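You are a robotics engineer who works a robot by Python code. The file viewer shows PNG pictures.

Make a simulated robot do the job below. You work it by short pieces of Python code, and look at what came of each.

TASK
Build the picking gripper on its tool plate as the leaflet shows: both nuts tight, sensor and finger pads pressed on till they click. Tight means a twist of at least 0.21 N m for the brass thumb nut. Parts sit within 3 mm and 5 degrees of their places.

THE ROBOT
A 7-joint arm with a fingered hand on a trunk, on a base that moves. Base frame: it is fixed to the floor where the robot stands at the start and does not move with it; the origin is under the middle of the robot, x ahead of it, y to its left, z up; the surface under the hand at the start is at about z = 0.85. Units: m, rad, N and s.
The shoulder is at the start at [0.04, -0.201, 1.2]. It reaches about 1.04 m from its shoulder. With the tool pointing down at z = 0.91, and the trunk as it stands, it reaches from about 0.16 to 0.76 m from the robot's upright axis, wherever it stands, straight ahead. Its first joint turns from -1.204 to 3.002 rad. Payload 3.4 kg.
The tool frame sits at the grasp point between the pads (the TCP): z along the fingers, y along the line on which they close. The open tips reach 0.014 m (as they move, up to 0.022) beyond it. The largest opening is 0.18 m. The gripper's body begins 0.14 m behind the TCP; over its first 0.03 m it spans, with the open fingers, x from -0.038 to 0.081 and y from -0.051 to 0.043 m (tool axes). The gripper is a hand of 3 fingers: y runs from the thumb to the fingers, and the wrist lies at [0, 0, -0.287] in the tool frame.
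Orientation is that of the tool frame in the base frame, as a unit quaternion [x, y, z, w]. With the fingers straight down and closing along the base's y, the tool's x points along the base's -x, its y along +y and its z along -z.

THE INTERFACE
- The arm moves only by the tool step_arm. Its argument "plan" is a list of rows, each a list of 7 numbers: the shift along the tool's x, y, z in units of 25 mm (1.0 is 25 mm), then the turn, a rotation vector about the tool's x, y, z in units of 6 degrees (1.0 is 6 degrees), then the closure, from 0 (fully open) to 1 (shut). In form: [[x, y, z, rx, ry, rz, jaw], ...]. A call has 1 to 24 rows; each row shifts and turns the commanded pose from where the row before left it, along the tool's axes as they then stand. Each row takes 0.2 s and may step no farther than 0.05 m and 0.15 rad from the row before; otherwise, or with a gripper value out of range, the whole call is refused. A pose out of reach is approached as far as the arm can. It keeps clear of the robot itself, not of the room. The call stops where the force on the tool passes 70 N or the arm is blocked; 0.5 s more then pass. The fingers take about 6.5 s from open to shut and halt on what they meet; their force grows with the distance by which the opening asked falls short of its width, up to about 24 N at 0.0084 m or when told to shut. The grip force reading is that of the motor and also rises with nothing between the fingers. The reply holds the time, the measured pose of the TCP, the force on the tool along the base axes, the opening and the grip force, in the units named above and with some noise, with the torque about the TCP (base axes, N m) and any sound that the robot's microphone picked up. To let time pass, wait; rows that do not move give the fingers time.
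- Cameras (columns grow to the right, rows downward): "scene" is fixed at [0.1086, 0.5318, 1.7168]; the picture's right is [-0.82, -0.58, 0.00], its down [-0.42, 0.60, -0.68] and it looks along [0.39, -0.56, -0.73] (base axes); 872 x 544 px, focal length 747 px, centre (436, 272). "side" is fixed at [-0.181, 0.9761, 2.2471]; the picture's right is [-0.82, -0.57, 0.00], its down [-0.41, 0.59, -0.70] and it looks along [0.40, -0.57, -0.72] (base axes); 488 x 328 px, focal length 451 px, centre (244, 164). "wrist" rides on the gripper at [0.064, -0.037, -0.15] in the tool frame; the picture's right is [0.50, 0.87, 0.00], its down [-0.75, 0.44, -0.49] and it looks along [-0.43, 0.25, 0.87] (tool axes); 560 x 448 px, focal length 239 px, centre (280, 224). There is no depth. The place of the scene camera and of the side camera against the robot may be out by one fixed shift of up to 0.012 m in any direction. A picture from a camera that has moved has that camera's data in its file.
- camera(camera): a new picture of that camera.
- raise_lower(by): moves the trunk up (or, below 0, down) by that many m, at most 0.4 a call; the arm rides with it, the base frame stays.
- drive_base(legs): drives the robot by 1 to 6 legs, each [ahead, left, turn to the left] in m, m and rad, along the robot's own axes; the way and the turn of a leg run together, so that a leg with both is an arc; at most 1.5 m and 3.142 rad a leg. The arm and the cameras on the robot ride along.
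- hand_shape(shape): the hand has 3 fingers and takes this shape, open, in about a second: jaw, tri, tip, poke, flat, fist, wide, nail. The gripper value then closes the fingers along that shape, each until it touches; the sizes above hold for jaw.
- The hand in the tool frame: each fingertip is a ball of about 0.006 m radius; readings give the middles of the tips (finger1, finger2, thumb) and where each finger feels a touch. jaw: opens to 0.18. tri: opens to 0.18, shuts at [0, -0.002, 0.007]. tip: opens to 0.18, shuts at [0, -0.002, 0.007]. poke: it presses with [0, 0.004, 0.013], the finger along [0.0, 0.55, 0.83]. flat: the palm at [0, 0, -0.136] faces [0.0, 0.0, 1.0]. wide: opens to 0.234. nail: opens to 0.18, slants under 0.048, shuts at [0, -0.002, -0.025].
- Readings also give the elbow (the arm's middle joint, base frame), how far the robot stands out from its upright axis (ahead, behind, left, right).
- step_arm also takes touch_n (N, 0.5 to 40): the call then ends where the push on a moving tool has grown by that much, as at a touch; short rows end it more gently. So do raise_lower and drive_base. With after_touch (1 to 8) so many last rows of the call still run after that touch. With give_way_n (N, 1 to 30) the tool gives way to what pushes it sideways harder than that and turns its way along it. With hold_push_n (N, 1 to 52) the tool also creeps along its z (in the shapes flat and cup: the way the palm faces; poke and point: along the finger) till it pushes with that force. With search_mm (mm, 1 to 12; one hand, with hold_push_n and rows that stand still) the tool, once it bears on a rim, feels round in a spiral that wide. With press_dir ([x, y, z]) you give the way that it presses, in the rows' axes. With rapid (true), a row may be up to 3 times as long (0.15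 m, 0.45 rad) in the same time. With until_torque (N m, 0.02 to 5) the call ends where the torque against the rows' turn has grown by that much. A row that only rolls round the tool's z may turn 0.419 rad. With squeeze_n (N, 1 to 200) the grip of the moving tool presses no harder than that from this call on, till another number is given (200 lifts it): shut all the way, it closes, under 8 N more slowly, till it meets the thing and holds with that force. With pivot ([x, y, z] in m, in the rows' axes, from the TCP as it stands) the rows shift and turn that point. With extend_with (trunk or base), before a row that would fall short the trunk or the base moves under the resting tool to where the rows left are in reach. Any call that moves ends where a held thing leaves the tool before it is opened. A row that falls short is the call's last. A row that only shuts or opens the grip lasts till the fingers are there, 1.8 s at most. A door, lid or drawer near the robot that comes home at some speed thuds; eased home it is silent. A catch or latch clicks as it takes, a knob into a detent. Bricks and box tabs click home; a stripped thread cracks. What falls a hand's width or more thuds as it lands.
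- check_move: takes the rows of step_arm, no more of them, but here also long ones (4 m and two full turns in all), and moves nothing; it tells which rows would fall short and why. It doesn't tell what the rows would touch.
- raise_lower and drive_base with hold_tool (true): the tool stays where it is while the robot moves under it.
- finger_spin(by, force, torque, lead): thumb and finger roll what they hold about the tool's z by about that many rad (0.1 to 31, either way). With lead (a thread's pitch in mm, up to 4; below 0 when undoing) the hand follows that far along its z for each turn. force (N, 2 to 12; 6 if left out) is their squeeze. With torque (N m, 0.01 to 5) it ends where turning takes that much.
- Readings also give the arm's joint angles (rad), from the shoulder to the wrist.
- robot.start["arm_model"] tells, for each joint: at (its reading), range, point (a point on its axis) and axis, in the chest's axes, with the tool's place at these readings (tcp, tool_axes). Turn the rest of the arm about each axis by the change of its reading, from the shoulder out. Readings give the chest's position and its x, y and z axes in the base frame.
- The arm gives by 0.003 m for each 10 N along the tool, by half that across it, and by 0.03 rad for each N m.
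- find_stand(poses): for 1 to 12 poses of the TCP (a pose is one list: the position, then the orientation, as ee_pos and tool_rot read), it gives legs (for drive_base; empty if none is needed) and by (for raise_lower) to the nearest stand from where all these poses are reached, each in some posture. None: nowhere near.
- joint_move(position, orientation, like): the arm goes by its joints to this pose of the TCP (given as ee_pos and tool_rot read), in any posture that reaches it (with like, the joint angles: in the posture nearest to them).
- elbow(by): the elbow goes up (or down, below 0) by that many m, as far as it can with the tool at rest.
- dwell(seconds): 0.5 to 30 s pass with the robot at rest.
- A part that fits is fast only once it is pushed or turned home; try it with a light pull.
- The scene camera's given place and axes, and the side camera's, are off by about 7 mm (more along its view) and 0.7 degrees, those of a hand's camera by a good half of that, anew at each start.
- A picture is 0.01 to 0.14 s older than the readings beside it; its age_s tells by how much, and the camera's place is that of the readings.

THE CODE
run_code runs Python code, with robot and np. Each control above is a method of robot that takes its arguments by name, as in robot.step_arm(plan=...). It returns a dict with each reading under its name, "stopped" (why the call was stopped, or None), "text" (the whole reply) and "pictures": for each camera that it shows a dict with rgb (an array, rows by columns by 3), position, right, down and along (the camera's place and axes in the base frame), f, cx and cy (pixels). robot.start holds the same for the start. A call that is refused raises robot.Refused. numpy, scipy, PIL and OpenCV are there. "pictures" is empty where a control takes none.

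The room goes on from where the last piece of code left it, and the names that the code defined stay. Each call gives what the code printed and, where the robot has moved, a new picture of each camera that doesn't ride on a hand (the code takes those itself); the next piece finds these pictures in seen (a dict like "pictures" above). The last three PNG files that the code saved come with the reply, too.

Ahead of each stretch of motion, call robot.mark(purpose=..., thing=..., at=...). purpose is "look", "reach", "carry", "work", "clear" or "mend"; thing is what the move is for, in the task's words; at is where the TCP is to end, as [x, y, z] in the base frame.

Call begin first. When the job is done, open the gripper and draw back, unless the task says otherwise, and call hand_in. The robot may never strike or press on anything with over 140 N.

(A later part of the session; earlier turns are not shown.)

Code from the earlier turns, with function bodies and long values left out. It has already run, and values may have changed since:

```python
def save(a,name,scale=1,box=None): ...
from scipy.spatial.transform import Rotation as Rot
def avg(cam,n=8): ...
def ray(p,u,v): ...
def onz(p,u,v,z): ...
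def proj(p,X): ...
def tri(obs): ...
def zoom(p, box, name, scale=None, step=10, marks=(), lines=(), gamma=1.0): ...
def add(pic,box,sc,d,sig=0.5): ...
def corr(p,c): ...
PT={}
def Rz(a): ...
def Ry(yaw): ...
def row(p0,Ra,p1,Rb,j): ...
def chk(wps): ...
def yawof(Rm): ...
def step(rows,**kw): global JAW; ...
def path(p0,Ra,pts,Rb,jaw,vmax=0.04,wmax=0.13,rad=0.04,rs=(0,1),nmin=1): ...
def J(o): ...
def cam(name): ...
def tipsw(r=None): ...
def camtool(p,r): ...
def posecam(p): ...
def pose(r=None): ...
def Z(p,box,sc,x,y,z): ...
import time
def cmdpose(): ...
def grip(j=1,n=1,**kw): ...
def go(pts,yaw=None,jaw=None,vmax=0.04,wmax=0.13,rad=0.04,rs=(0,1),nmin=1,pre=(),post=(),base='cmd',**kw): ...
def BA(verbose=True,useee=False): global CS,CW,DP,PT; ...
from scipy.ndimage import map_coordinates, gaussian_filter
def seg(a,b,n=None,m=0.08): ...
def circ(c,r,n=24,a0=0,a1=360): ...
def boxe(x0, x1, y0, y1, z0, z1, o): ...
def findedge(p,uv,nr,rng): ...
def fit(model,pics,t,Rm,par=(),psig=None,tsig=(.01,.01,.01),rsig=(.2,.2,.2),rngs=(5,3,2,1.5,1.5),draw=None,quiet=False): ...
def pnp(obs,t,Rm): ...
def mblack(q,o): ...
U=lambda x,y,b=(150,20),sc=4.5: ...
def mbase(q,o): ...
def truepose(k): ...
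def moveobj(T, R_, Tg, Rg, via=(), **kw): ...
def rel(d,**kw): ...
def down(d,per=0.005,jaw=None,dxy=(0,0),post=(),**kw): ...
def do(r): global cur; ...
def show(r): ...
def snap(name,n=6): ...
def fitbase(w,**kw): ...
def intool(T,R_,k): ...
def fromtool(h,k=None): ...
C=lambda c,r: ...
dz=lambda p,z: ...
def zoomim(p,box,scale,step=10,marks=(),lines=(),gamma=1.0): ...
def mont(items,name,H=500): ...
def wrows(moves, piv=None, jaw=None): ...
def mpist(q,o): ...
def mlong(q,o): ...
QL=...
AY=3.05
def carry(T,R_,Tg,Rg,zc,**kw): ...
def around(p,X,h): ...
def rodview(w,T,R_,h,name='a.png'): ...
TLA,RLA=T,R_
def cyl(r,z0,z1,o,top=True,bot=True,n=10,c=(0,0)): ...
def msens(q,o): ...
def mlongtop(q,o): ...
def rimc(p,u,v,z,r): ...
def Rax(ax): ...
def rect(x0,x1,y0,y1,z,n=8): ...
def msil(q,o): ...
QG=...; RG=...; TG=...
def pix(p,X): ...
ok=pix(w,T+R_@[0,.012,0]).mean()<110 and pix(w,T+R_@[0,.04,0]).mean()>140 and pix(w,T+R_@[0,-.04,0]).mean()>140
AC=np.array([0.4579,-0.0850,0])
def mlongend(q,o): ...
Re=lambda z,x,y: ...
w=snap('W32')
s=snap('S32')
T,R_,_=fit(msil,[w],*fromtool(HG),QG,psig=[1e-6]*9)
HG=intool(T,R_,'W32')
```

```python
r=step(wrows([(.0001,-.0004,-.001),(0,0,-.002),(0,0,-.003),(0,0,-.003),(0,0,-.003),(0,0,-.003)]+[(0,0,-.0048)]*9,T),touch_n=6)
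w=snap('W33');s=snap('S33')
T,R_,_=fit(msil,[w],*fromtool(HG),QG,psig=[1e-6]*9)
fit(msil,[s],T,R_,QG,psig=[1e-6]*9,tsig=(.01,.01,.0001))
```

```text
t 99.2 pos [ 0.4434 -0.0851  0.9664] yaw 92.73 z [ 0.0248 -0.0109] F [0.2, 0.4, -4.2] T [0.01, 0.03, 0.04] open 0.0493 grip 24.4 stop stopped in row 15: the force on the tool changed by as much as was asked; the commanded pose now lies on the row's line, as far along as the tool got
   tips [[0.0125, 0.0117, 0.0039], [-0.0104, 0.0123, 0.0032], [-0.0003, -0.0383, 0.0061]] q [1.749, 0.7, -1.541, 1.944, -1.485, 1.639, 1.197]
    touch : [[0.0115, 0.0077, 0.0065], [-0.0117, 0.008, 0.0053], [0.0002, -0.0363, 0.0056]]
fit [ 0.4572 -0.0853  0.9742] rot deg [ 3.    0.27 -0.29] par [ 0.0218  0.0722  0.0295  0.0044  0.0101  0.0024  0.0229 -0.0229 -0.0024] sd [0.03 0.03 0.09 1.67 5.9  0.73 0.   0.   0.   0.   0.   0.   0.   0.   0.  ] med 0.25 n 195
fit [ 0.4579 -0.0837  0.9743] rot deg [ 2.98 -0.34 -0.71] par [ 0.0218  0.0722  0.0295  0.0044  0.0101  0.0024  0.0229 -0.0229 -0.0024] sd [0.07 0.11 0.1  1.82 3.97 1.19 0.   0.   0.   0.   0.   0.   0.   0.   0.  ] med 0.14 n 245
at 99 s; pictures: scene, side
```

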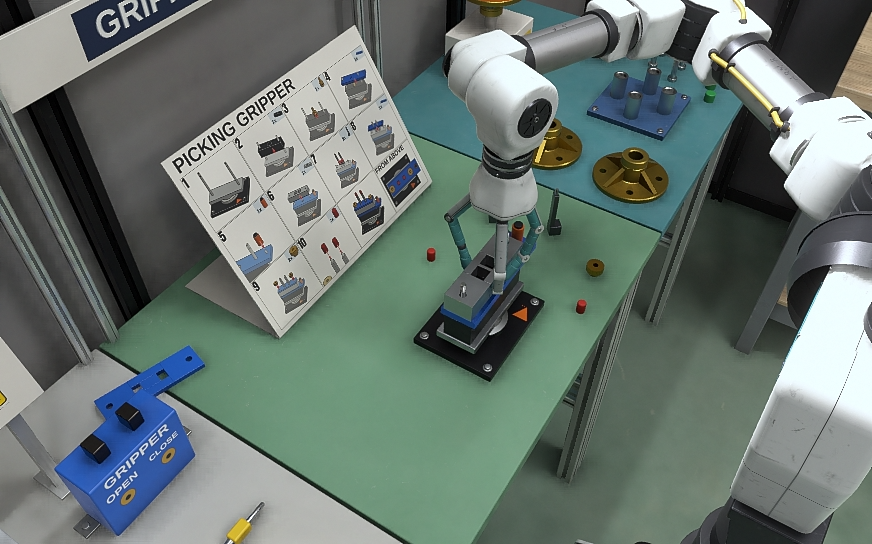

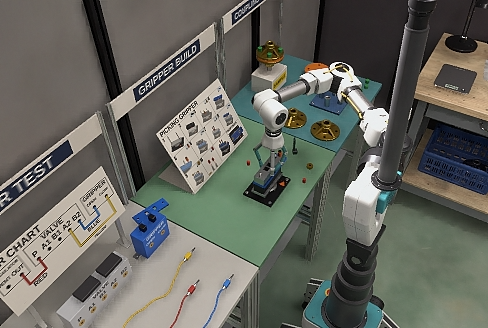

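```python
s0=cam('S0');w0=cam('W0')
def mcov(q,o):
    hw,hl,h,rh,px,a0,a1=q
    return boxe(-hw,hw,-hl,hl,-h,0,o)+[circ((0,.06,0),rh),circ((0,-.06,0),rh)]+rect(-px,px,a0,a1,0)+rect(-px,px,-a1,-a0,0)
c0=(PT['cL']+PT['cR'])/2;cy=np.degrees(np.arctan2(*((PT['cL']-PT['cR'])[:2]*[-1,1])))
for xy in[(586,198),(459,266)]: print(Rz(-cy)@(Z(s0,(45,335),5,*xy,.8576)-c0))
TC,RC,QC=fit(mcov,[s0,w0],c0,Rz(cy),[.0218,.0722,.0075,.0044,.0065,.012,.023],rsig=(1e-4,1e-4,.1),rngs=(3,2,1.5,1))
def mfin(q,o):
    # origin: foot bottom centre; blade offset toward +y
    fx,fy,fh,bx,b0,b1,bh,pr,ph=q
    E=[]
    for e in boxe(-fx,fx,-fy,fy,0,fh,o): E.append(e[np.linspace(0,len(e)-1,8).astype(int)])
    for e in boxe(-bx,bx,b0,b1,fh,bh,o):
        E.append(seg(e[0,:3],e[-1,:3],20,0) if abs(e[0,5])>.9 else e[np.linspace(1,len(e)-2,4).astype(int)])
    return E+[circ((0,(b0+b1)/2,ph),pr,12)]
QF=[.0095,.0095,.02,.0055,.0005,.009,.083,.003,.094]
for nm,cs in dict(F=[(133,405),(213,405)],N=[(555,495),(632,489)]).items():
    a,b=[Z(s0,(470,165),7,*c,.85) for c in cs];d=(a-b);print(nm,a,b,np.linalg.norm(d));d/=np.linalg.norm(d)
    yaw=np.degrees(np.arctan2(-d[0],d[1]));c=(a+b)/2+Rz(yaw)@[.0095,0,0]
    globals()['TF'+nm],globals()['RF'+nm],q=fit(mfin,[s0,w0],c,Rz(yaw),QF,psig=[.001]*9,tsig=(.003,.003,.0002),rsig=(1e-4,1e-4,.2),rngs=(2,1.5,1,1),draw=nm+'.png')
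print(PT['finF'],PT['finN'])
```

```text
[-0.0002 -0.0182 -0.    ]
[ 0.0021  0.0188 -0.    ]
fit [0.7698 0.2756 0.8579] rot deg [-12.99  -0.    -0.  ] par [0.022  0.0721 0.0065 0.0042 0.0078 0.0126 0.0245] sd [0.09 0.05 0.11 0.1  0.1  1.34 0.08 0.06 0.19 0.08 0.11 0.12 0.11] med 0.18 n 493
F [ 0.5664 -0.279   0.85  ] [ 0.5506 -0.2905  0.85  ] 0.019511356194988828
fit [ 0.563  -0.2905  0.8502] rot deg [-56.91  -0.     0.  ] par [0.0089 0.0097 0.02   0.0058 0.0022 0.01   0.0828 0.002  0.0947] sd [0.11 0.11 0.17 0.1  0.1  8.36 0.15 0.08 0.29 0.13 0.11 0.11 0.38 0.13 0.31] med 0.2 n 322
N [ 0.4675 -0.312   0.85  ] [ 0.4535 -0.3247  0.85  ] 0.018889587108380214
fit [ 0.4668 -0.3238  0.8502] rot deg [-47.56   0.     0.  ] par [0.009  0.0097 0.0201 0.006  0.0021 0.0097 0.0834 0.0022 0.0952] sd [0.08 0.13 0.17 0.1  0.1  7.53 0.12 0.08 0.28 0.12 0.13 0.1  0.31 0.13 0.46] med 0.19 n 315
[ 0.5686 -0.2873  0.9439] [ 0.4716 -0.3208  0.9439]
at 99 s; pictures: F.png, N.png
```

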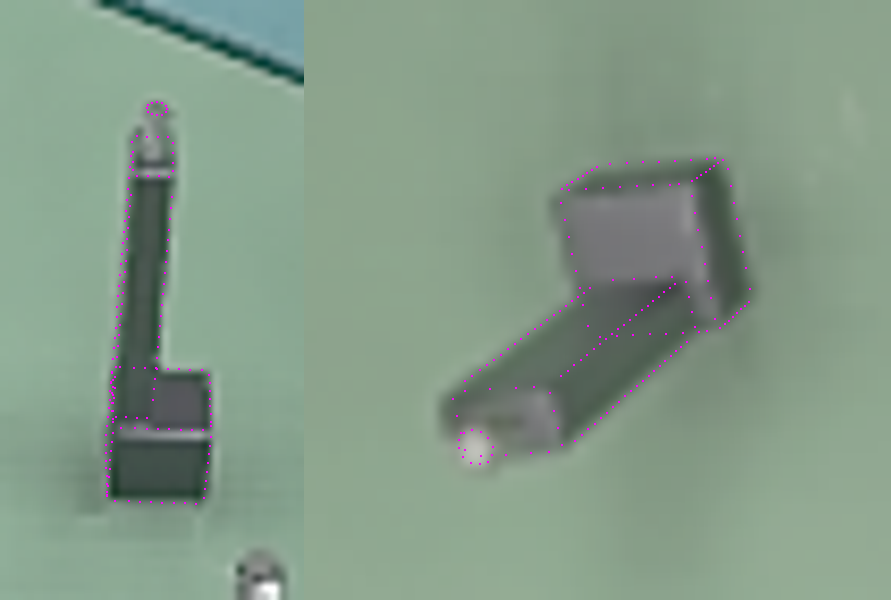

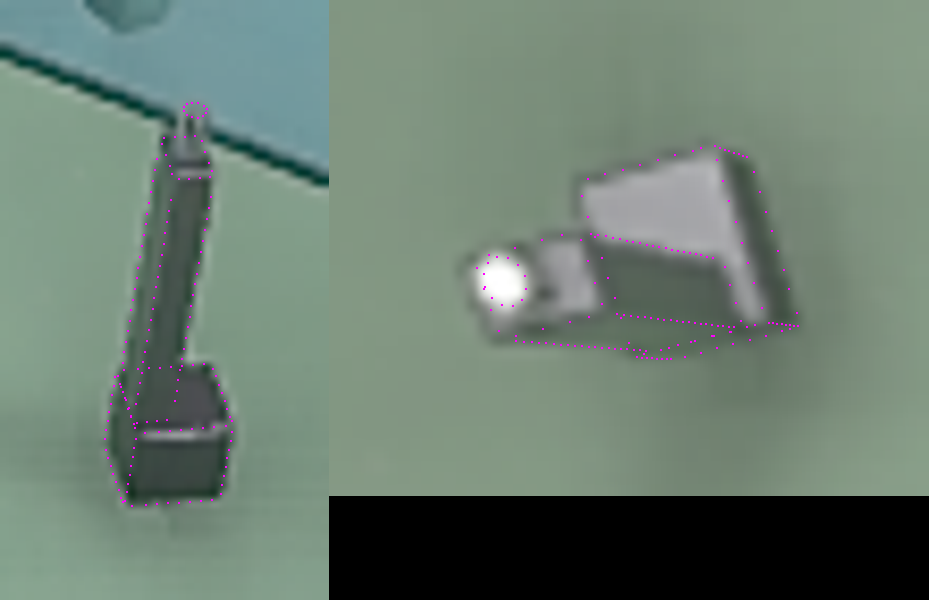

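```python
QF=np.array([.009,.0097,.02,.0059,.0021,.0098,.083,.0022,.095])
robot.mark(purpose='clear',thing='silver guide block',at=[0.443,-0.085,1.03])
grip(J(0.078))
g=TFN+RFN@[0,.006+.0008,0]
robot.mark(purpose='reach',thing='first gripper finger',at=[g[0],g[1],0.9])
go([[None,None,1.04],[g[0],g[1],1.04],[g[0],g[1],0.975]],132.5,lambda u:J(0.078) if u<0.12 else J(0.034),vmax=0.032,rad=0.05,rs=(0.15,0.95))
w=snap('W34');s=snap('S34')
TGA,RGA,_=fit(msil,[s],[.4583,-.0845,.973],Rz(AY),QG,psig=[1e-6]*9,tsig=(.0003,.0003,.003),rngs=(3,2,1.5,1.5))
T,R_,_=fit(mfin,[w],TFN,RFN,QF,psig=[1e-6]*9,tsig=(.003,.003,.0002),rsig=(1e-4,1e-4,.2),rngs=(3,2,1.5,1,1),draw='a.png')
```

```text
t 100.8 pos [ 0.4436 -0.0849  0.9664] yaw 92.81 z [ 0.027  -0.0121] F [0.6, 0.5, -0.3] T [-0.02, 0.02, -0.01] open 0.0788 grip 0.0 stop None
   tips [[0.0389, 0.0227, 0.0069], [-0.0394, 0.0229, 0.0075], [0.0005, -0.0478, 0.0066]] q [1.749, 0.7, -1.541, 1.944, -1.489, 1.637, 1.199]
    mean force : [-0.39, 0.14, -0.79]
t 104.0 pos [ 0.4713 -0.3182  0.9754] yaw 132.42 z [0.0025 0.0019] F [0.3, -0.1, -1.1] T [0.04, -0.01, 0.0] open 0.0342 grip 0.0 stop None
   tips [[0.0195, 0.013, 0.0075], [-0.0198, 0.0116, 0.0067], [-0.0007, -0.024, 0.0071]] q [1.726, 1.208, -1.489, 1.84, -1.503, 1.717, -0.103]
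   err mm [-0.5325  1.0491  0.4   ]
fit [ 0.4583 -0.0846  0.9728] rot deg [ 3.05 -0.17 -0.16] par [ 0.0218  0.0722  0.0295  0.0044  0.0101  0.0024  0.0229 -0.0229 -0.0024] sd [0.14 0.25 0.32 1.52 3.2  1.03 0.   0.   0.   0.   0.   0.   0.   0.   0.  ] med 0.11 n 267
fit [ 0.4665 -0.3252  0.8503] rot deg [-47.77  -0.    -0.  ] par [0.009  0.0097 0.02   0.0059 0.0021 0.0098 0.083  0.0022 0.095 ] sd [0.1  0.05 0.19 0.1  0.1  7.03 0.   0.   0.   0.   0.   0.   0.   0.   0.  ] med 0.2 n 155
at 104 s; pictures: scene, side, a.png
```

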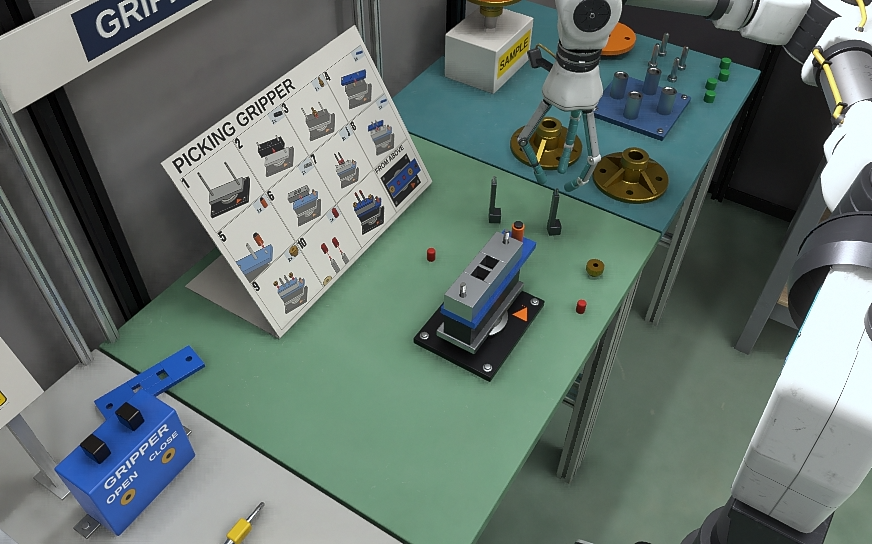

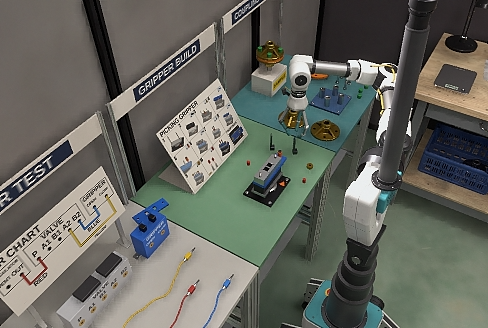

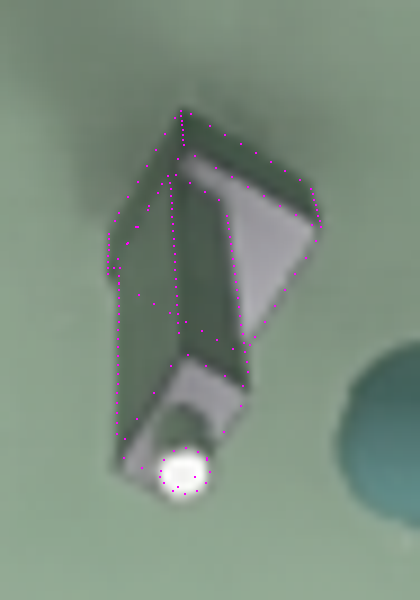

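```python
TFN,RFN=T,R_
go([0.4714,-0.3201,0.902],132.3,J(0.026),vmax=0.02)
w=snap('W35')
T,R_,q=fit(mfin,[w],TFN,RFN,QF,psig=[1e-6]*9,tsig=(.003,.003,.0002),rsig=(1e-4,1e-4,.2),rngs=(3,2,1.5,1,1),draw='a.png')
print(intool(T+R_@[0,.006,.045],R_,'W35')[0])
```

```text
t 105.5 pos [ 0.4698 -0.3196  0.9014] yaw 132.39 z [0.0005 0.0022] F [0.1, 0.0, -0.1] T [-0.01, -0.05, -0.01] open 0.0267 grip 0.0 stop None
   tips [[0.0166, 0.0096, 0.0072], [-0.017, 0.01, 0.0074], [-0.0007, -0.0193, 0.0063]] q [1.602, 1.223, -1.529, 1.859, -1.585, 1.58, -0.105]
   err mm [-1.6  0.5 -0.6]
fit [ 0.4662 -0.3257  0.8503] rot deg [-48.37  -0.    -0.  ] par [0.009  0.0097 0.02   0.0059 0.0021 0.0098 0.083  0.0022 0.095 ] sd [0.1  0.05 0.17 0.1  0.1  5.64 0.   0.   0.   0.   0.   0.   0.   0.   0.  ] med 0.2 n 146
[0.0022 0.0008 0.0061]
at 106 s; pictures: scene, side, a.png
```

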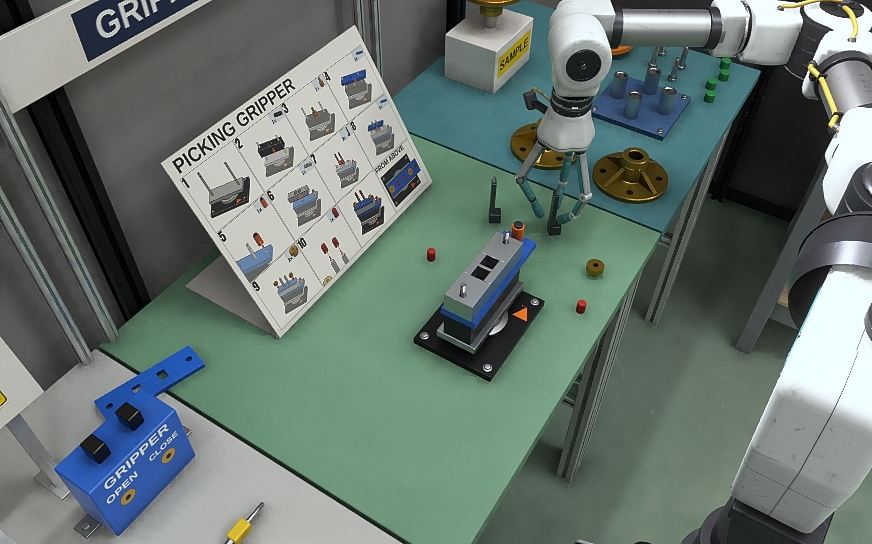

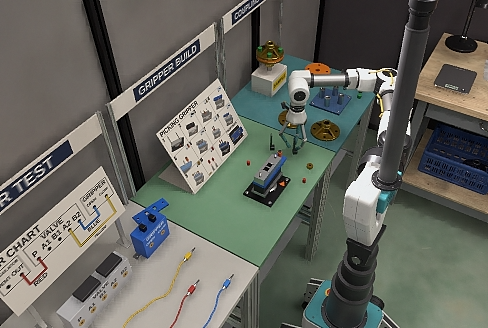

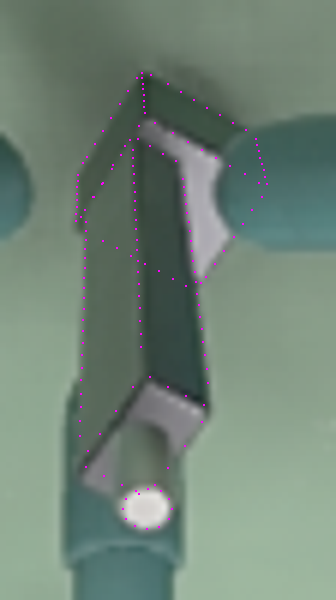

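```python
r=step([[0.001/.025,0,0,0,0,0,J(0.02)],[0,0,0,0,0,0,1],[0,0,0,0,0,0,1]],squeeze_n=10)
w=snap('W36');s=snap('S36')
T,R_,q=fit(mfin,[w,s],T,R_,QF,psig=[1e-6]*9,tsig=(.003,.003,.0005),rsig=(.1,.1,.2),rngs=(4,3,2,1.5,1,1),draw='a.png')
HF=intool(T,R_,'W36');print(intool(T+R_@[0,.006,.045],R_,'W36')[0])
```

```text
t 107.1 pos [ 0.4717 -0.3213  0.9016] yaw 132.30 z [0.0022 0.0016] F [0.6, -0.5, -0.2] T [-0.01, -0.04, 0.04] open 0.0164 grip 10.2 stop None
   tips [[0.0041, 0.0039, 0.0034], [-0.0046, 0.0039, 0.0038], [-0.0003, -0.0119, 0.0057]] q [1.602, 1.225, -1.527, 1.855, -1.585, 1.58, -0.108]
    mean force : [-0.14, -0.15, -0.35]
    touch : [[0.0031, 0.0026, 0.0046], [-0.0028, 0.002, 0.0045], [-0.0003, -0.0083, 0.0052]]
fit [ 0.4691 -0.3254  0.8493] rot deg [-46.6    1.01  -1.89] par [0.009  0.0097 0.02   0.0059 0.0021 0.0098 0.083  0.0022 0.095 ] sd [0.09 0.07 0.12 1.35 1.73 7.35 0.   0.   0.   0.   0.   0.   0.   0.   0.  ] med 0.32 n 223
[0.0008 0.0003 0.0072]
at 107 s; pictures: scene, side, a.png
```

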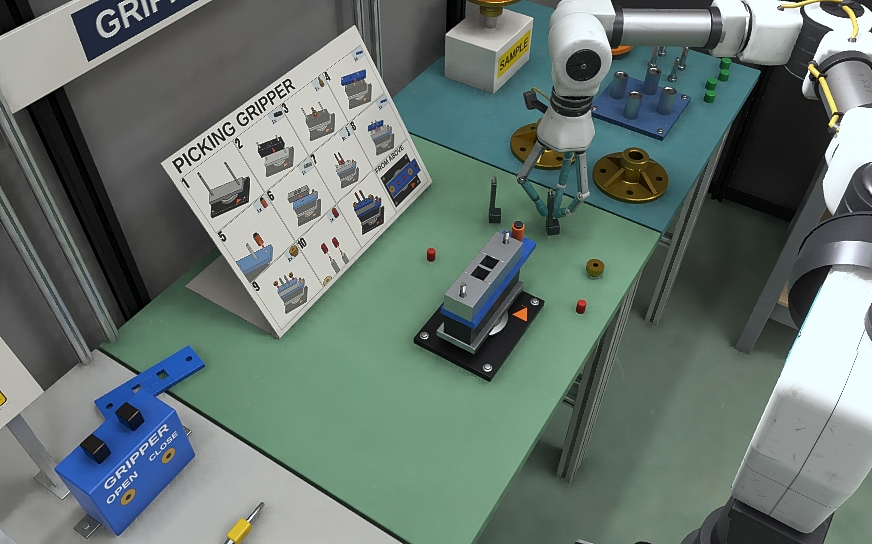

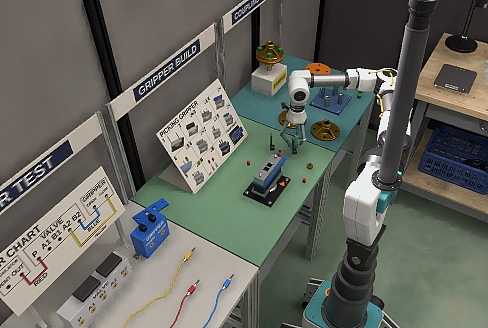

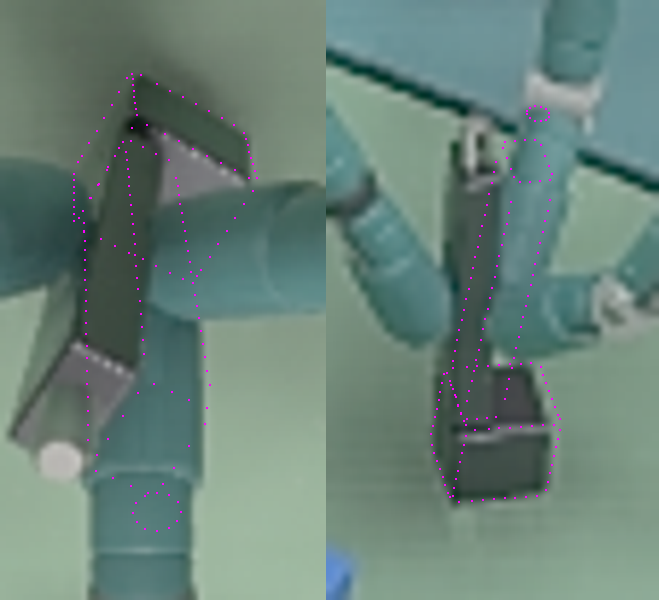

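```python
def escore(model,pics,T,R_,q):
    tot=0
    for p in pics:
        if 'gx' not in p:
            g=np.stack([gaussian_filter(255*(p['rgb'][...,k]/255.)**0.8,0.8) for k in range(3)],0)
            p['gy'],p['gx']=np.gradient(g,axis=(1,2))
        o=R_.T@(p['position']-T);E=np.vstack(model(q,o));X=E[:,:3]@R_.T+T
        uv=proj(p,X);tg=proj(p,X+1e-4*E[:,3:]@R_.T)-uv;tg/=np.linalg.norm(tg,axis=1)[:,None];c=[uv[:,1]-.5,uv[:,0]-.5]
        gx=np.array([map_coordinates(g,c,order=1) for g in p['gx']]);gy=np.array([map_coordinates(g,c,order=1) for g in p['gy']])
        gn=np.linalg.norm(-gx*tg[:,1]+gy*tg[:,0],axis=0);gt=np.linalg.norm(gx*tg[:,0]+gy*tg[:,1],axis=0)
        tot+=np.mean(np.sqrt(np.clip(gn-gt,0,25)))
    return tot
def search(model,pics,T,R_,q,piv,ts,rs,n=1200,seed=0):
    rng=np.random.default_rng(seed);piv=np.array(piv);sg=np.r_[ts,rs]
    def st(x):
        R2=Rot.from_rotvec(x[3:]).as_matrix()@R_;return T+R_@piv+x[:3]-R2@piv,R2
    X=rng.normal(size=(n,6))*sg;X[0]=0;S=np.array([escore(model,pics,*st(x),q) for x in X])
    for f in(.35,.2,.1):
        i=np.argsort(-S)[:12];Y=np.repeat(X[i],25,0)+rng.normal(size=(300,6))*sg*f
        X=np.vstack([X[i],Y]);S=np.r_[S[i],[escore(model,pics,*st(x),q) for x in Y]]
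    return st(X[S.argmax()])
t=time.time()
T,R_=search(mfin,[w,s],T,R_,QF,[0,.006,.02],[.002,.002,.0005],[.07,.07,.05]);print(time.time()-t)
T,R_,q=fit(mfin,[w,s],T,R_,QF,psig=[1e-6]*9,tsig=(.003,.003,.0005),rsig=(.1,.1,.2),rngs=(2,1.5,1,1),draw='a.png')
HF=intool(T,R_,'W36');print(intool(T+R_@[0,.006,.045],R_,'W36')[0])
```

```text
2.9703052043914795
fit [ 0.4686 -0.3261  0.8493] rot deg [-48.25  -3.67   2.93] par [0.009  0.0097 0.02   0.0059 0.0021 0.0098 0.083  0.0022 0.095 ] sd [0.08 0.06 0.12 1.27 1.54 4.84 0.   0.   0.   0.   0.   0.   0.   0.   0.  ] med 0.34 n 297
[ 0.0009 -0.0041  0.008 ]
at 107 s; pictures: a.png
```

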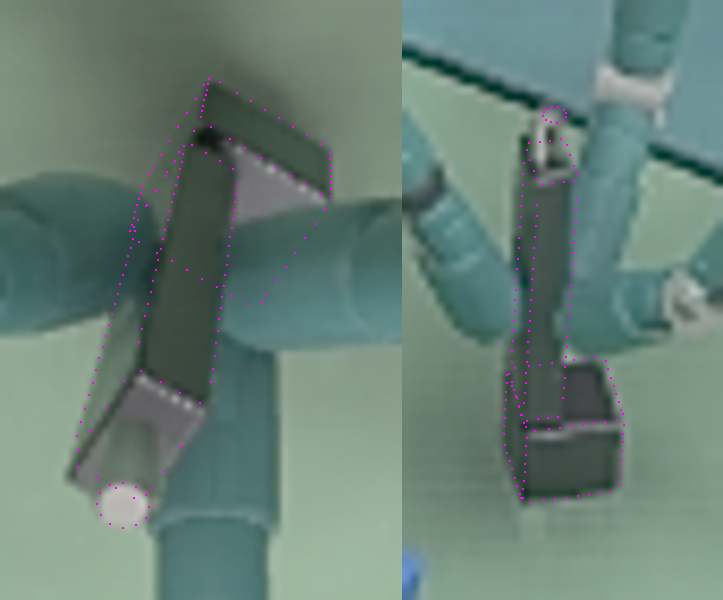

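```python
PK=lambda sg,z:dz(AC,z)+Rz(AY)@[0,sg*.01265,0]
robot.mark(purpose='carry',thing='first gripper finger',at=[0.457,-0.070,1.005])
carry(T,R_,PK(1,.985),Rz(AY),1.025,vmax=0.025,rad=0.05,rs=(0.15,0.9))
w=snap('W37');s=snap('S37')
Tg,Rg,_=fit(msil,[w],dz(AC,.9732),Rz(AY),QG,psig=[1e-6]*9,tsig=(.002,.002,.0004),rsig=(1e-4,1e-4,.003),rngs=(3,2,1.5,1.5))
T,R_=search(mfin,[w,s],*fromtool(HF),QF,[0,.006,.045],[.001,.001,.0005],[.05,.05,.04])
T,R_,q=fit(mfin,[w,s],T,R_,QF,psig=[1e-6]*9,tsig=(.003,.003,.0005),rsig=(.1,.1,.2),rngs=(2,1.5,1,1),draw='a.png')
T,R_,q=fit(mfin,[w],T,R_,QF,psig=[1e-6]*9,tsig=(.003,.003,.0002),rsig=(.1,.1,.2),rngs=(1.5,1,1))
HF=intool(T,R_,'W37');print(intool(T+R_@[0,.006,.045],R_,'W37')[0],Rg.T@(T-Tg))
```

```text
t 111.5 pos [ 0.4551 -0.0716  1.0376] yaw -176.70 z [-0.018   0.0851] F [-0.4, 0.1, -1.6] T [0.01, -0.03, 0.0] open 0.0159 grip 10.2 stop None
   tips [[0.0045, 0.0049, 0.0041], [-0.0046, 0.0039, 0.0038], [-0.0003, -0.0119, 0.0057]] q [1.768, 0.689, -1.403, 1.834, -1.36, 1.717, -0.45]
    touch : [[0.0023, 0.0014, 0.0043], [-0.0031, 0.0023, 0.0055], [0.0004, -0.0082, 0.005]]
   err mm [-1.4606 -1.0561  0.0932]
fit [ 0.458  -0.0848  0.974 ] rot deg [ 3.19 -0.   -0.  ] par [ 0.0218  0.0722  0.0295  0.0044  0.0101  0.0024  0.0229 -0.0229 -0.0024] sd [0.05 0.04 0.16 0.1  0.1  0.77 0.   0.   0.   0.   0.   0.   0.   0.   0.  ] med 0.17 n 204
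fit [ 0.4563 -0.0729  0.9843] rot deg [ 0.9   0.27 -0.61] par [0.009  0.0097 0.02   0.0059 0.0021 0.0098 0.083  0.0022 0.095 ] sd [0.08 0.07 0.11 1.23 1.64 5.63 0.   0.   0.   0.   0.   0.   0.   0.   0.  ] med 0.35 n 281
fit [ 0.4569 -0.073   0.9843] rot deg [ 1.63  0.22 -1.18] par [0.009  0.0097 0.02   0.0059 0.0021 0.0098 0.083  0.0022 0.095 ] sd [0.12 0.08 0.19 1.21 1.81 5.81 0.   0.   0.   0.   0.   0.   0.   0.   0.  ] med 0.3 n 139
[ 0.001  -0.0037  0.0086] [-0.0005  0.0119  0.0104]
at 112 s; pictures: scene, side, a.png
```

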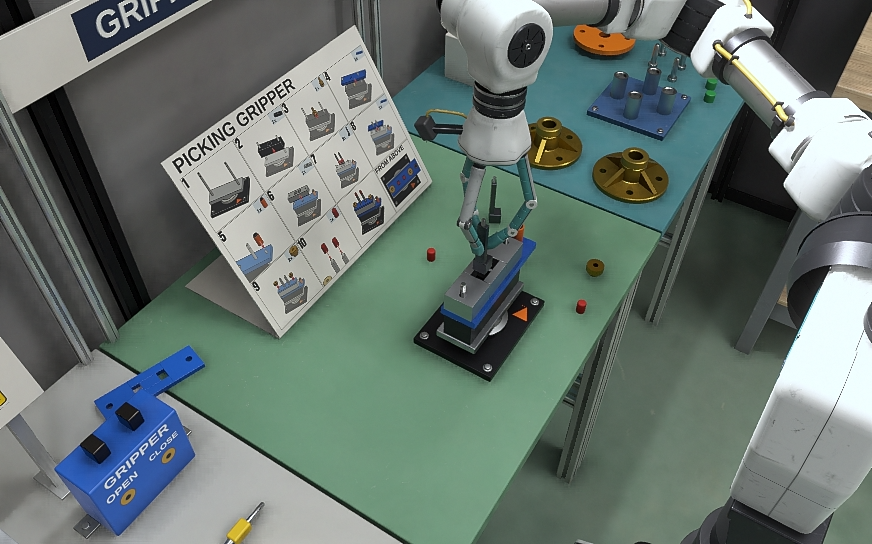

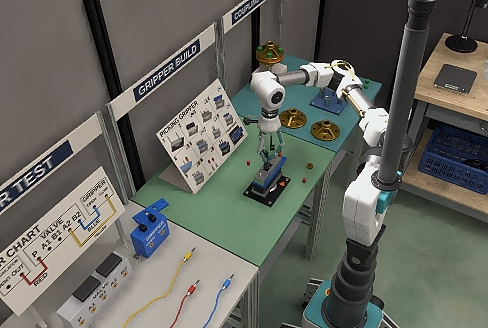

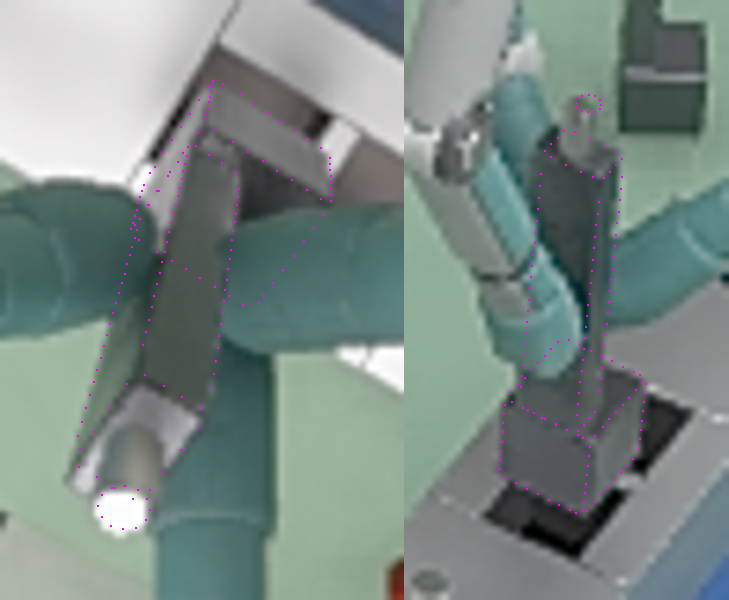

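```python
r=step(wrows([(.0003,.0002,-.004,-.2,.5,1.0),(0,0,-.0045,0,.3,.6)],T))
def finrel(k,draw=None):
    global T,R_,Tg,Rg,w
    w=snap(k)
    Tg,Rg,_=fit(msil,[w],dz(AC,.9735),Rz(AY),QG,psig=[1e-6]*9,tsig=(.002,.002,.0004),rsig=(1e-4,1e-4,.003),rngs=(3,2,1.5,1.5),quiet=True)
    T,R_,q=fit(mfin,[w],*fromtool(HF),QF,psig=[1e-6]*9,tsig=(.003,.003,.0002),rsig=(.1,.1,.2),rngs=(2,1.5,1,1),quiet=True,draw=draw)
    d=Rg.T@(T-Tg);print('foot in block frame',d,np.round(Rot.from_matrix(R_).as_euler('zxy',degrees=True),2));return d
d=finrel('W38')
e=Rg@np.array([-d[0]-.0002,.01265-d[1]-.0001,0]);print(e)
if np.linalg.norm(e)<.0012:
    r=step(wrows([(e[0],e[1],-.0005),(0,0,-.002),(0,0,-.002)]+[(0,0,-.003)]*8),touch_n=3.5)
    d=finrel('W39','a.png')
```

```text
t 112.3 pos [ 0.4575 -0.0703  1.0298] yaw -175.23 z [-0.0369  0.0765] F [-0.3, 0.4, -1.6] T [-0.04, 0.01, 0.01] open 0.0159 grip 10.3 stop None
   tips [[0.0045, 0.0049, 0.0041], [-0.0046, 0.0039, 0.0038], [-0.0003, -0.0119, 0.0057]] q [1.754, 0.679, -1.41, 1.817, -1.363, 1.721, -0.483]
    touch : [[0.0028, 0.002, 0.0049], [-0.0031, 0.0021, 0.0052], [0.0002, -0.0084, 0.006]]
foot in block frame [0.0018 0.0137 0.0025] [ 1.22  0.66 -1.  ]
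[-0.0019 -0.0013  0.    ]
at 112 s; pictures: scene, side
```

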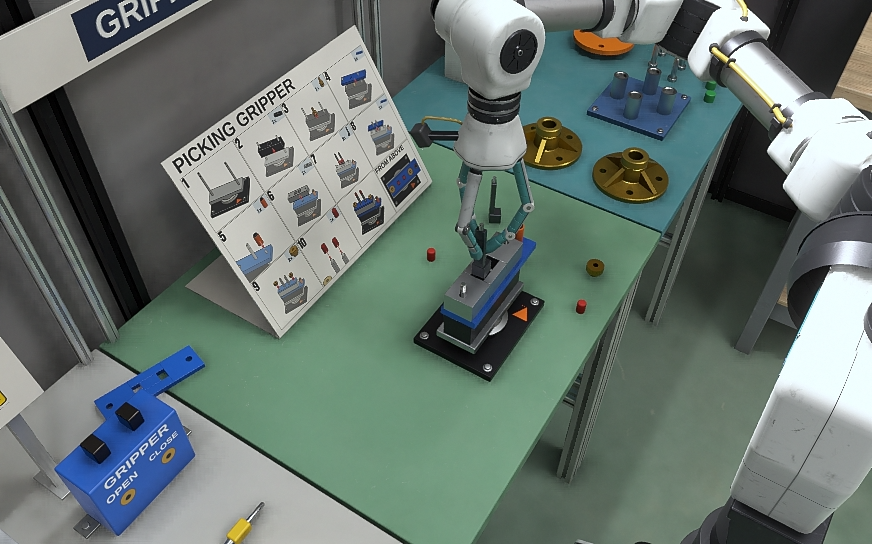

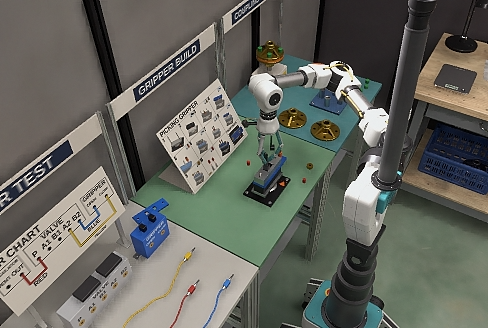

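```python
s=snap('S38');d=finrel('W38');print(Tg,cmdpose()[0]);Tp,Rp=fromtool(HF);print(Tp,Rot.from_matrix(Rp).as_euler('zxy',degrees=True))
fit(mfin,[s],Tp,Rp,QF,psig=[1e-6]*9,tsig=(.003,.003,.0001),rsig=(.1,.1,.2),rngs=(2,1.5,1,1))
def rectw(T,R_,x0,x1,y0,y1,z): return np.array([T+R_@p for p in [(x0,y0,z),(x1,y0,z),(x1,y1,z),(x0,y1,z),(x0,y0,z)]])
L=[rectw(Tp,Rp,-.009,.009,-.0097,.0097,0),C(Tp+Rp@[0,.006,.095],.0022)]
mont([(w,(255,160,315,250),dict(gamma=.7)),(w,(255,160,315,250),dict(gamma=.7,lines=L+[rectw(Tg,Rg,-.0101,.0101,.0024,.0229,0)])),(s,(462,222,502,286),dict(gamma=.5,lines=L))],'a.png',720)
```

```text
foot in block frame [0.0017 0.0137 0.0025] [ 0.94  0.65 -0.97]
[ 0.4585 -0.0846  0.974 ] [ 0.4573 -0.0701  1.0289]
[ 0.4584 -0.072   0.9765] [ 3.1871 -0.2069 -0.2169]
fit [ 0.4568 -0.0718  0.9765] rot deg [ 5.62 -0.62  0.49] par [0.009  0.0097 0.02   0.0059 0.0021 0.0098 0.083  0.0022 0.095 ] sd [ 0.15  0.23  0.1   3.32  2.56 11.76  0.    0.    0.    0.    0.    0.    0.    0.    0.  ] med 0.33 n 153
at 112 s; pictures: scene, side, a.png
```

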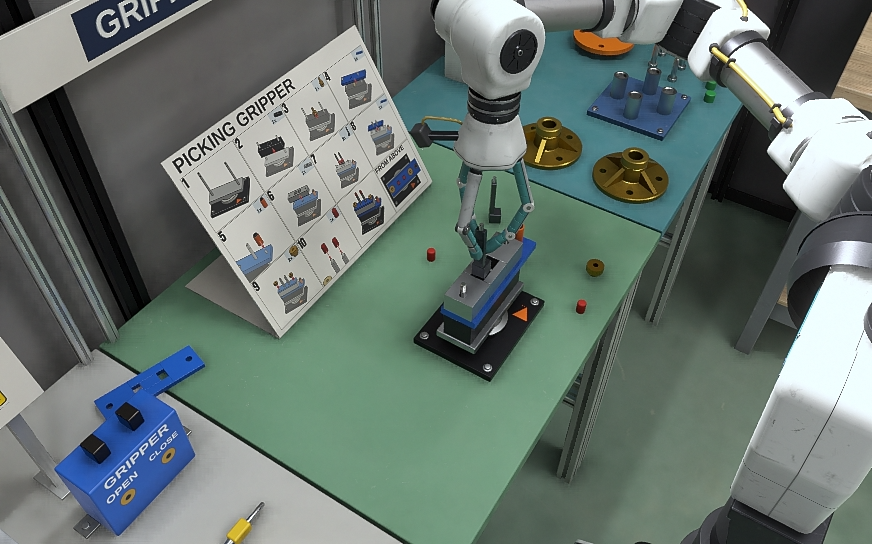

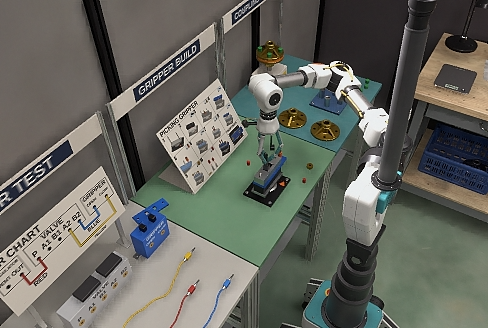

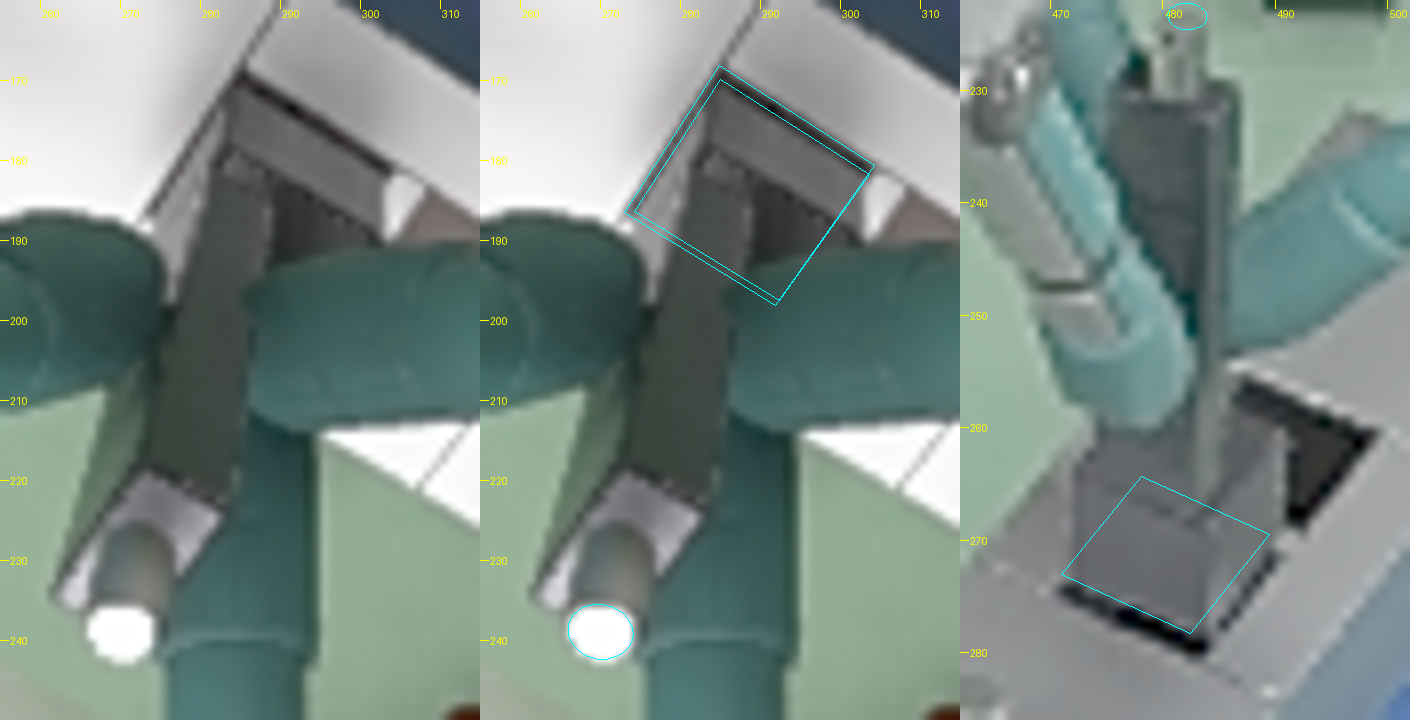

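```python
r=step(wrows([(-.0002,0,-.001),(0,0,-.002),(0,0,-.002)]+[(0,0,-.003)]*8),touch_n=3.5)
w=snap('W39');s=snap('S39');Tp,Rp=fromtool(HF);print(Tp)
L=[rectw(Tp,Rp,-.009,.009,-.0097,.0097,0.02),C(Tp+Rp@[0,.006,.095],.0022)]
mont([(w,(255,160,315,250),dict(gamma=.7,lines=L)),(s,(462,226,502,290),dict(gamma=.5,lines=L[1:]))],'a.png',500)
```

```text
t 115.1 pos [ 0.4574 -0.0693  1.0058] yaw -175.25 z [-0.0361  0.0757] F [0.3, -0.1, -1.3] T [0.01, 0.02, -0.02] open 0.0152 grip 10.5 stop stopped in row 11: the force on the tool changed by as much as was asked; the commanded pose now lies on the row's line, as far along as the tool got
   tips [[0.0041, 0.0054, 0.005], [-0.0051, 0.0044, 0.0051], [0.0003, -0.0107, 0.0058]] q [1.717, 0.688, -1.424, 1.834, -1.398, 1.691, -0.485]
    touch : [[0.0027, 0.0023, 0.0056], [-0.0015, 0.0029, 0.0051], [0.0002, -0.0079, 0.005]]
[ 0.4583 -0.0711  0.9525]
at 115 s; pictures: scene, side, a.png
```

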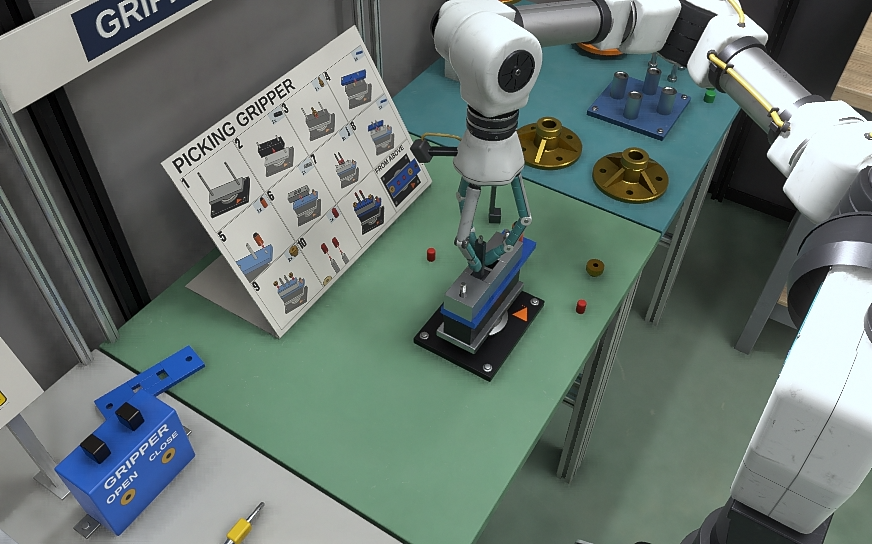

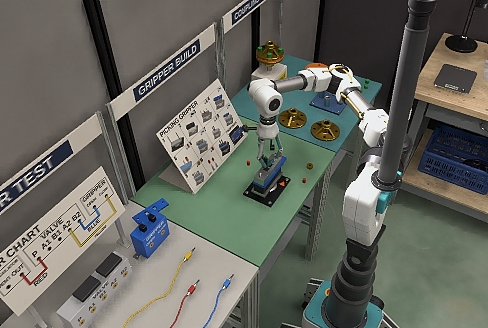

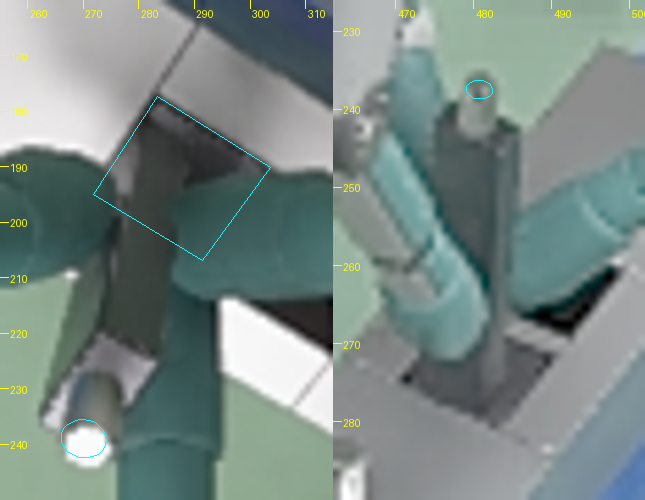

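```python
robot.mark(purpose='clear',thing='first gripper finger',at=[0.457,-0.069,1.1])
grip(J(0.036))
g=TFF+RFF@[0,.006-.003,0]+[0,-.001,0]
robot.mark(purpose='reach',thing='second gripper finger',at=[g[0],g[1],0.902])
go([[None,None,1.105],[g[0],g[1],1.06],[g[0],g[1],0.975]],123.1,J(0.034),vmax=0.032,rad=0.04,rs=(0.2,0.95))
w=snap('W40');s=snap('S40')
TF1,RF1,_=fit(mfin,[s],PK(1,.9525),Rz(AY),QF,psig=[1e-6]*9,tsig=(.0005,.0005,.001),rsig=(.02,.02,.03),rngs=(2,1.5,1,1))
T,R_,_=fit(mfin,[w],TFF,RFF,QF,psig=[1e-6]*9,tsig=(.003,.003,.0002),rsig=(1e-4,1e-4,.2),rngs=(3,2,1.5,1,1),draw='a.png')
print(intool(T+R_@[0,.006,.045],R_,'W40')[0])
```

```text
t 116.5 pos [ 0.4576 -0.0694  1.006 ] yaw -175.24 z [-0.0357  0.0756] F [-1.0, 0.1, -0.6] T [0.02, -0.02, 0.0] open 0.035 grip 0.0 stop None
   tips [[0.0209, 0.0118, 0.0073], [-0.0196, 0.0118, 0.0064], [0.0002, -0.0253, 0.0068]] q [1.719, 0.688, -1.424, 1.834, -1.398, 1.691, -0.485]
    mean force : [-0.08, 0.07, 0.07]
t 120.1 pos [ 0.5654 -0.2899  0.9747] yaw 122.97 z [0.0013 0.0019] F [0.5, -0.5, -0.7] T [-0.01, 0.03, 0.01] open 0.0339 grip 0.0 stop None
   tips [[0.0207, 0.0122, 0.0064], [-0.0207, 0.0112, 0.0067], [-0.0005, -0.0232, 0.0071]] q [1.761, 0.976, -1.571, 1.536, -1.508, 1.676, -0.014]
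   err mm [-0.0765 -0.0576 -0.3   ]
fit [ 0.4563 -0.0725  0.9516] rot deg [4.27 0.06 1.23] par [0.009  0.0097 0.02   0.0059 0.0021 0.0098 0.083  0.0022 0.095 ] sd [ 0.24  0.39  0.52  3.73  2.9  11.22  0.    0.    0.    0.    0.    0.    0.    0.    0.  ] med 0.37 n 130
fit [ 0.5643 -0.2929  0.8503] rot deg [-55.68  -0.    -0.  ] par [0.009  0.0097 0.02   0.0059 0.0021 0.0098 0.083  0.0022 0.095 ] sd [0.09 0.06 0.19 0.1  0.1  6.51 0.   0.   0.   0.   0.   0.   0.   0.   0.  ] med 0.22 n 158
[ 0.0019 -0.0033  0.0795]
at 120 s; pictures: scene, side, a.png
```

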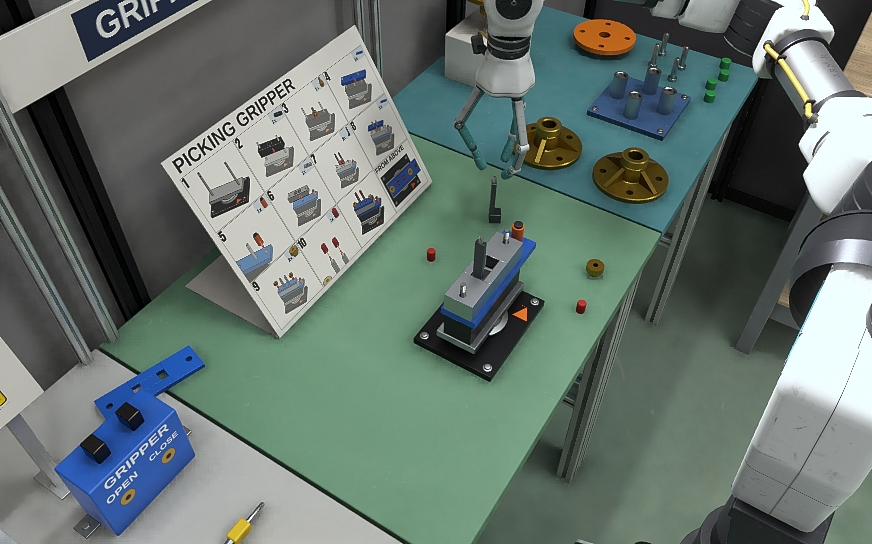

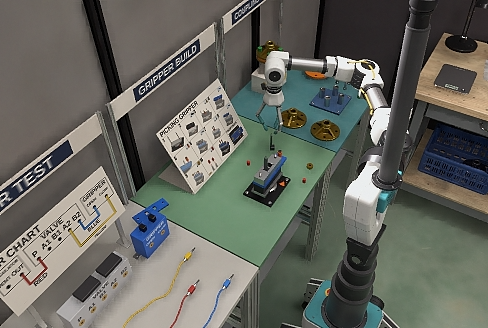

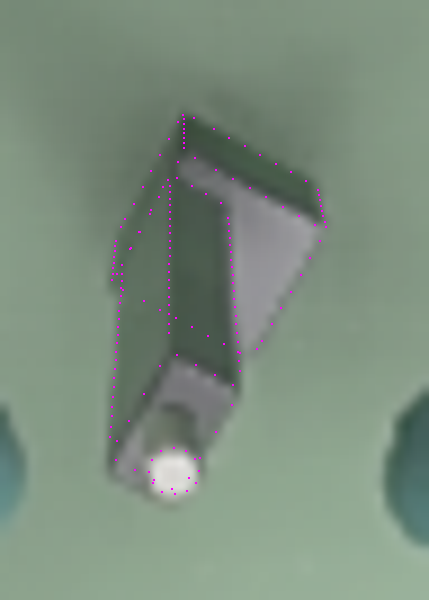

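```python
TFF,RFF=T,R_
g=T+R_@[0,.006,0]-Ry(124)@[.0009,-.0032,0]
go([g[0],g[1],0.902],124,J(0.028),vmax=0.02)
w=snap('W41')
T,R_,q=fit(mfin,[w],TFF,RFF,QF,psig=[1e-6]*9,tsig=(.003,.003,.0002),rsig=(1e-4,1e-4,.2),rngs=(3,2,1.5,1,1))
b=intool(T+R_@[0,.006,.045],R_,'W41')[0];sc=escore(mfin,[w],T,R_,QF);print(b,sc)
if abs(b[0]-.001)<.0018 and abs(b[1]+.003)<.002 and sc>1.2:
    r=grip(1,2,squeeze_n=10)
    w=snap('W42');s=snap('S42')
    T,R_=search(mfin,[w,s],T,R_,QF,[0,.006,.02],[.0015,.0015,.0005],[.05,.05,.05])
    T,R_,q=fit(mfin,[w],T,R_,QF,psig=[1e-6]*9,tsig=(.003,.003,.0005),rsig=(.1,.1,.2),rngs=(2,1.5,1,1),draw='a.png')
    HF=intool(T,R_,'W42');print(intool(T+R_@[0,.006,.045],R_,'W42')[0])
```

```text
t 121.9 pos [ 0.5655 -0.2916  0.9014] yaw 124.15 z [ 0.0002 -0.0045] F [0.2, 0.1, -0.3] T [-0.04, 0.01, 0.0] open 0.028 grip 0.0 stop None
   tips [[0.0173, 0.0104, 0.007], [-0.0169, 0.0099, 0.0067], [0.0005, -0.0213, 0.0073]] q [1.662, 0.981, -1.621, 1.548, -1.566, 1.543, -0.03]
   err mm [-0.6389 -1.0299 -0.6   ]
fit [ 0.564  -0.2936  0.8503] rot deg [-55.97  -0.    -0.  ] par [0.009  0.0097 0.02   0.0059 0.0021 0.0098 0.083  0.0022 0.095 ] sd [0.1  0.06 0.17 0.1  0.1  5.07 0.   0.   0.   0.   0.   0.   0.   0.   0.  ] med 0.21 n 155
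[ 0.0008 -0.0036  0.006 ] 3.384413187225288
t 123.5 pos [ 0.5656 -0.2903  0.9012] yaw 124.06 z [ 0.0012 -0.0023] F [0.7, -0.4, -0.5] T [0.04, 0.01, 0.01] open 0.008 grip 7.2 stop None
   tips [[0.007, 0.0057, 0.0057], [-0.0055, 0.0059, 0.006], [-0.0002, -0.0108, 0.0069]] q [1.66, 0.981, -1.621, 1.546, -1.566, 1.541, -0.031]
    mean force : [-0.08, 0.01, 0.13]
    touch : [[0.0038, 0.0024, 0.0059], [-0.0038, 0.0026, 0.0063], [-0.0005, -0.0061, 0.006]]
fit [ 0.5622 -0.2914  0.8505] rot deg [-61.06  -0.98  -0.16] par [0.009  0.0097 0.02   0.0059 0.0021 0.0098 0.083  0.0022 0.095 ] sd [0.16 0.08 0.43 1.61 2.04 7.27 0.   0.   0.   0.   0.   0.   0.   0.   0.  ] med 0.29 n 124
[-0.0012 -0.0029  0.0057]
at 124 s; pictures: scene, side, a.png
```

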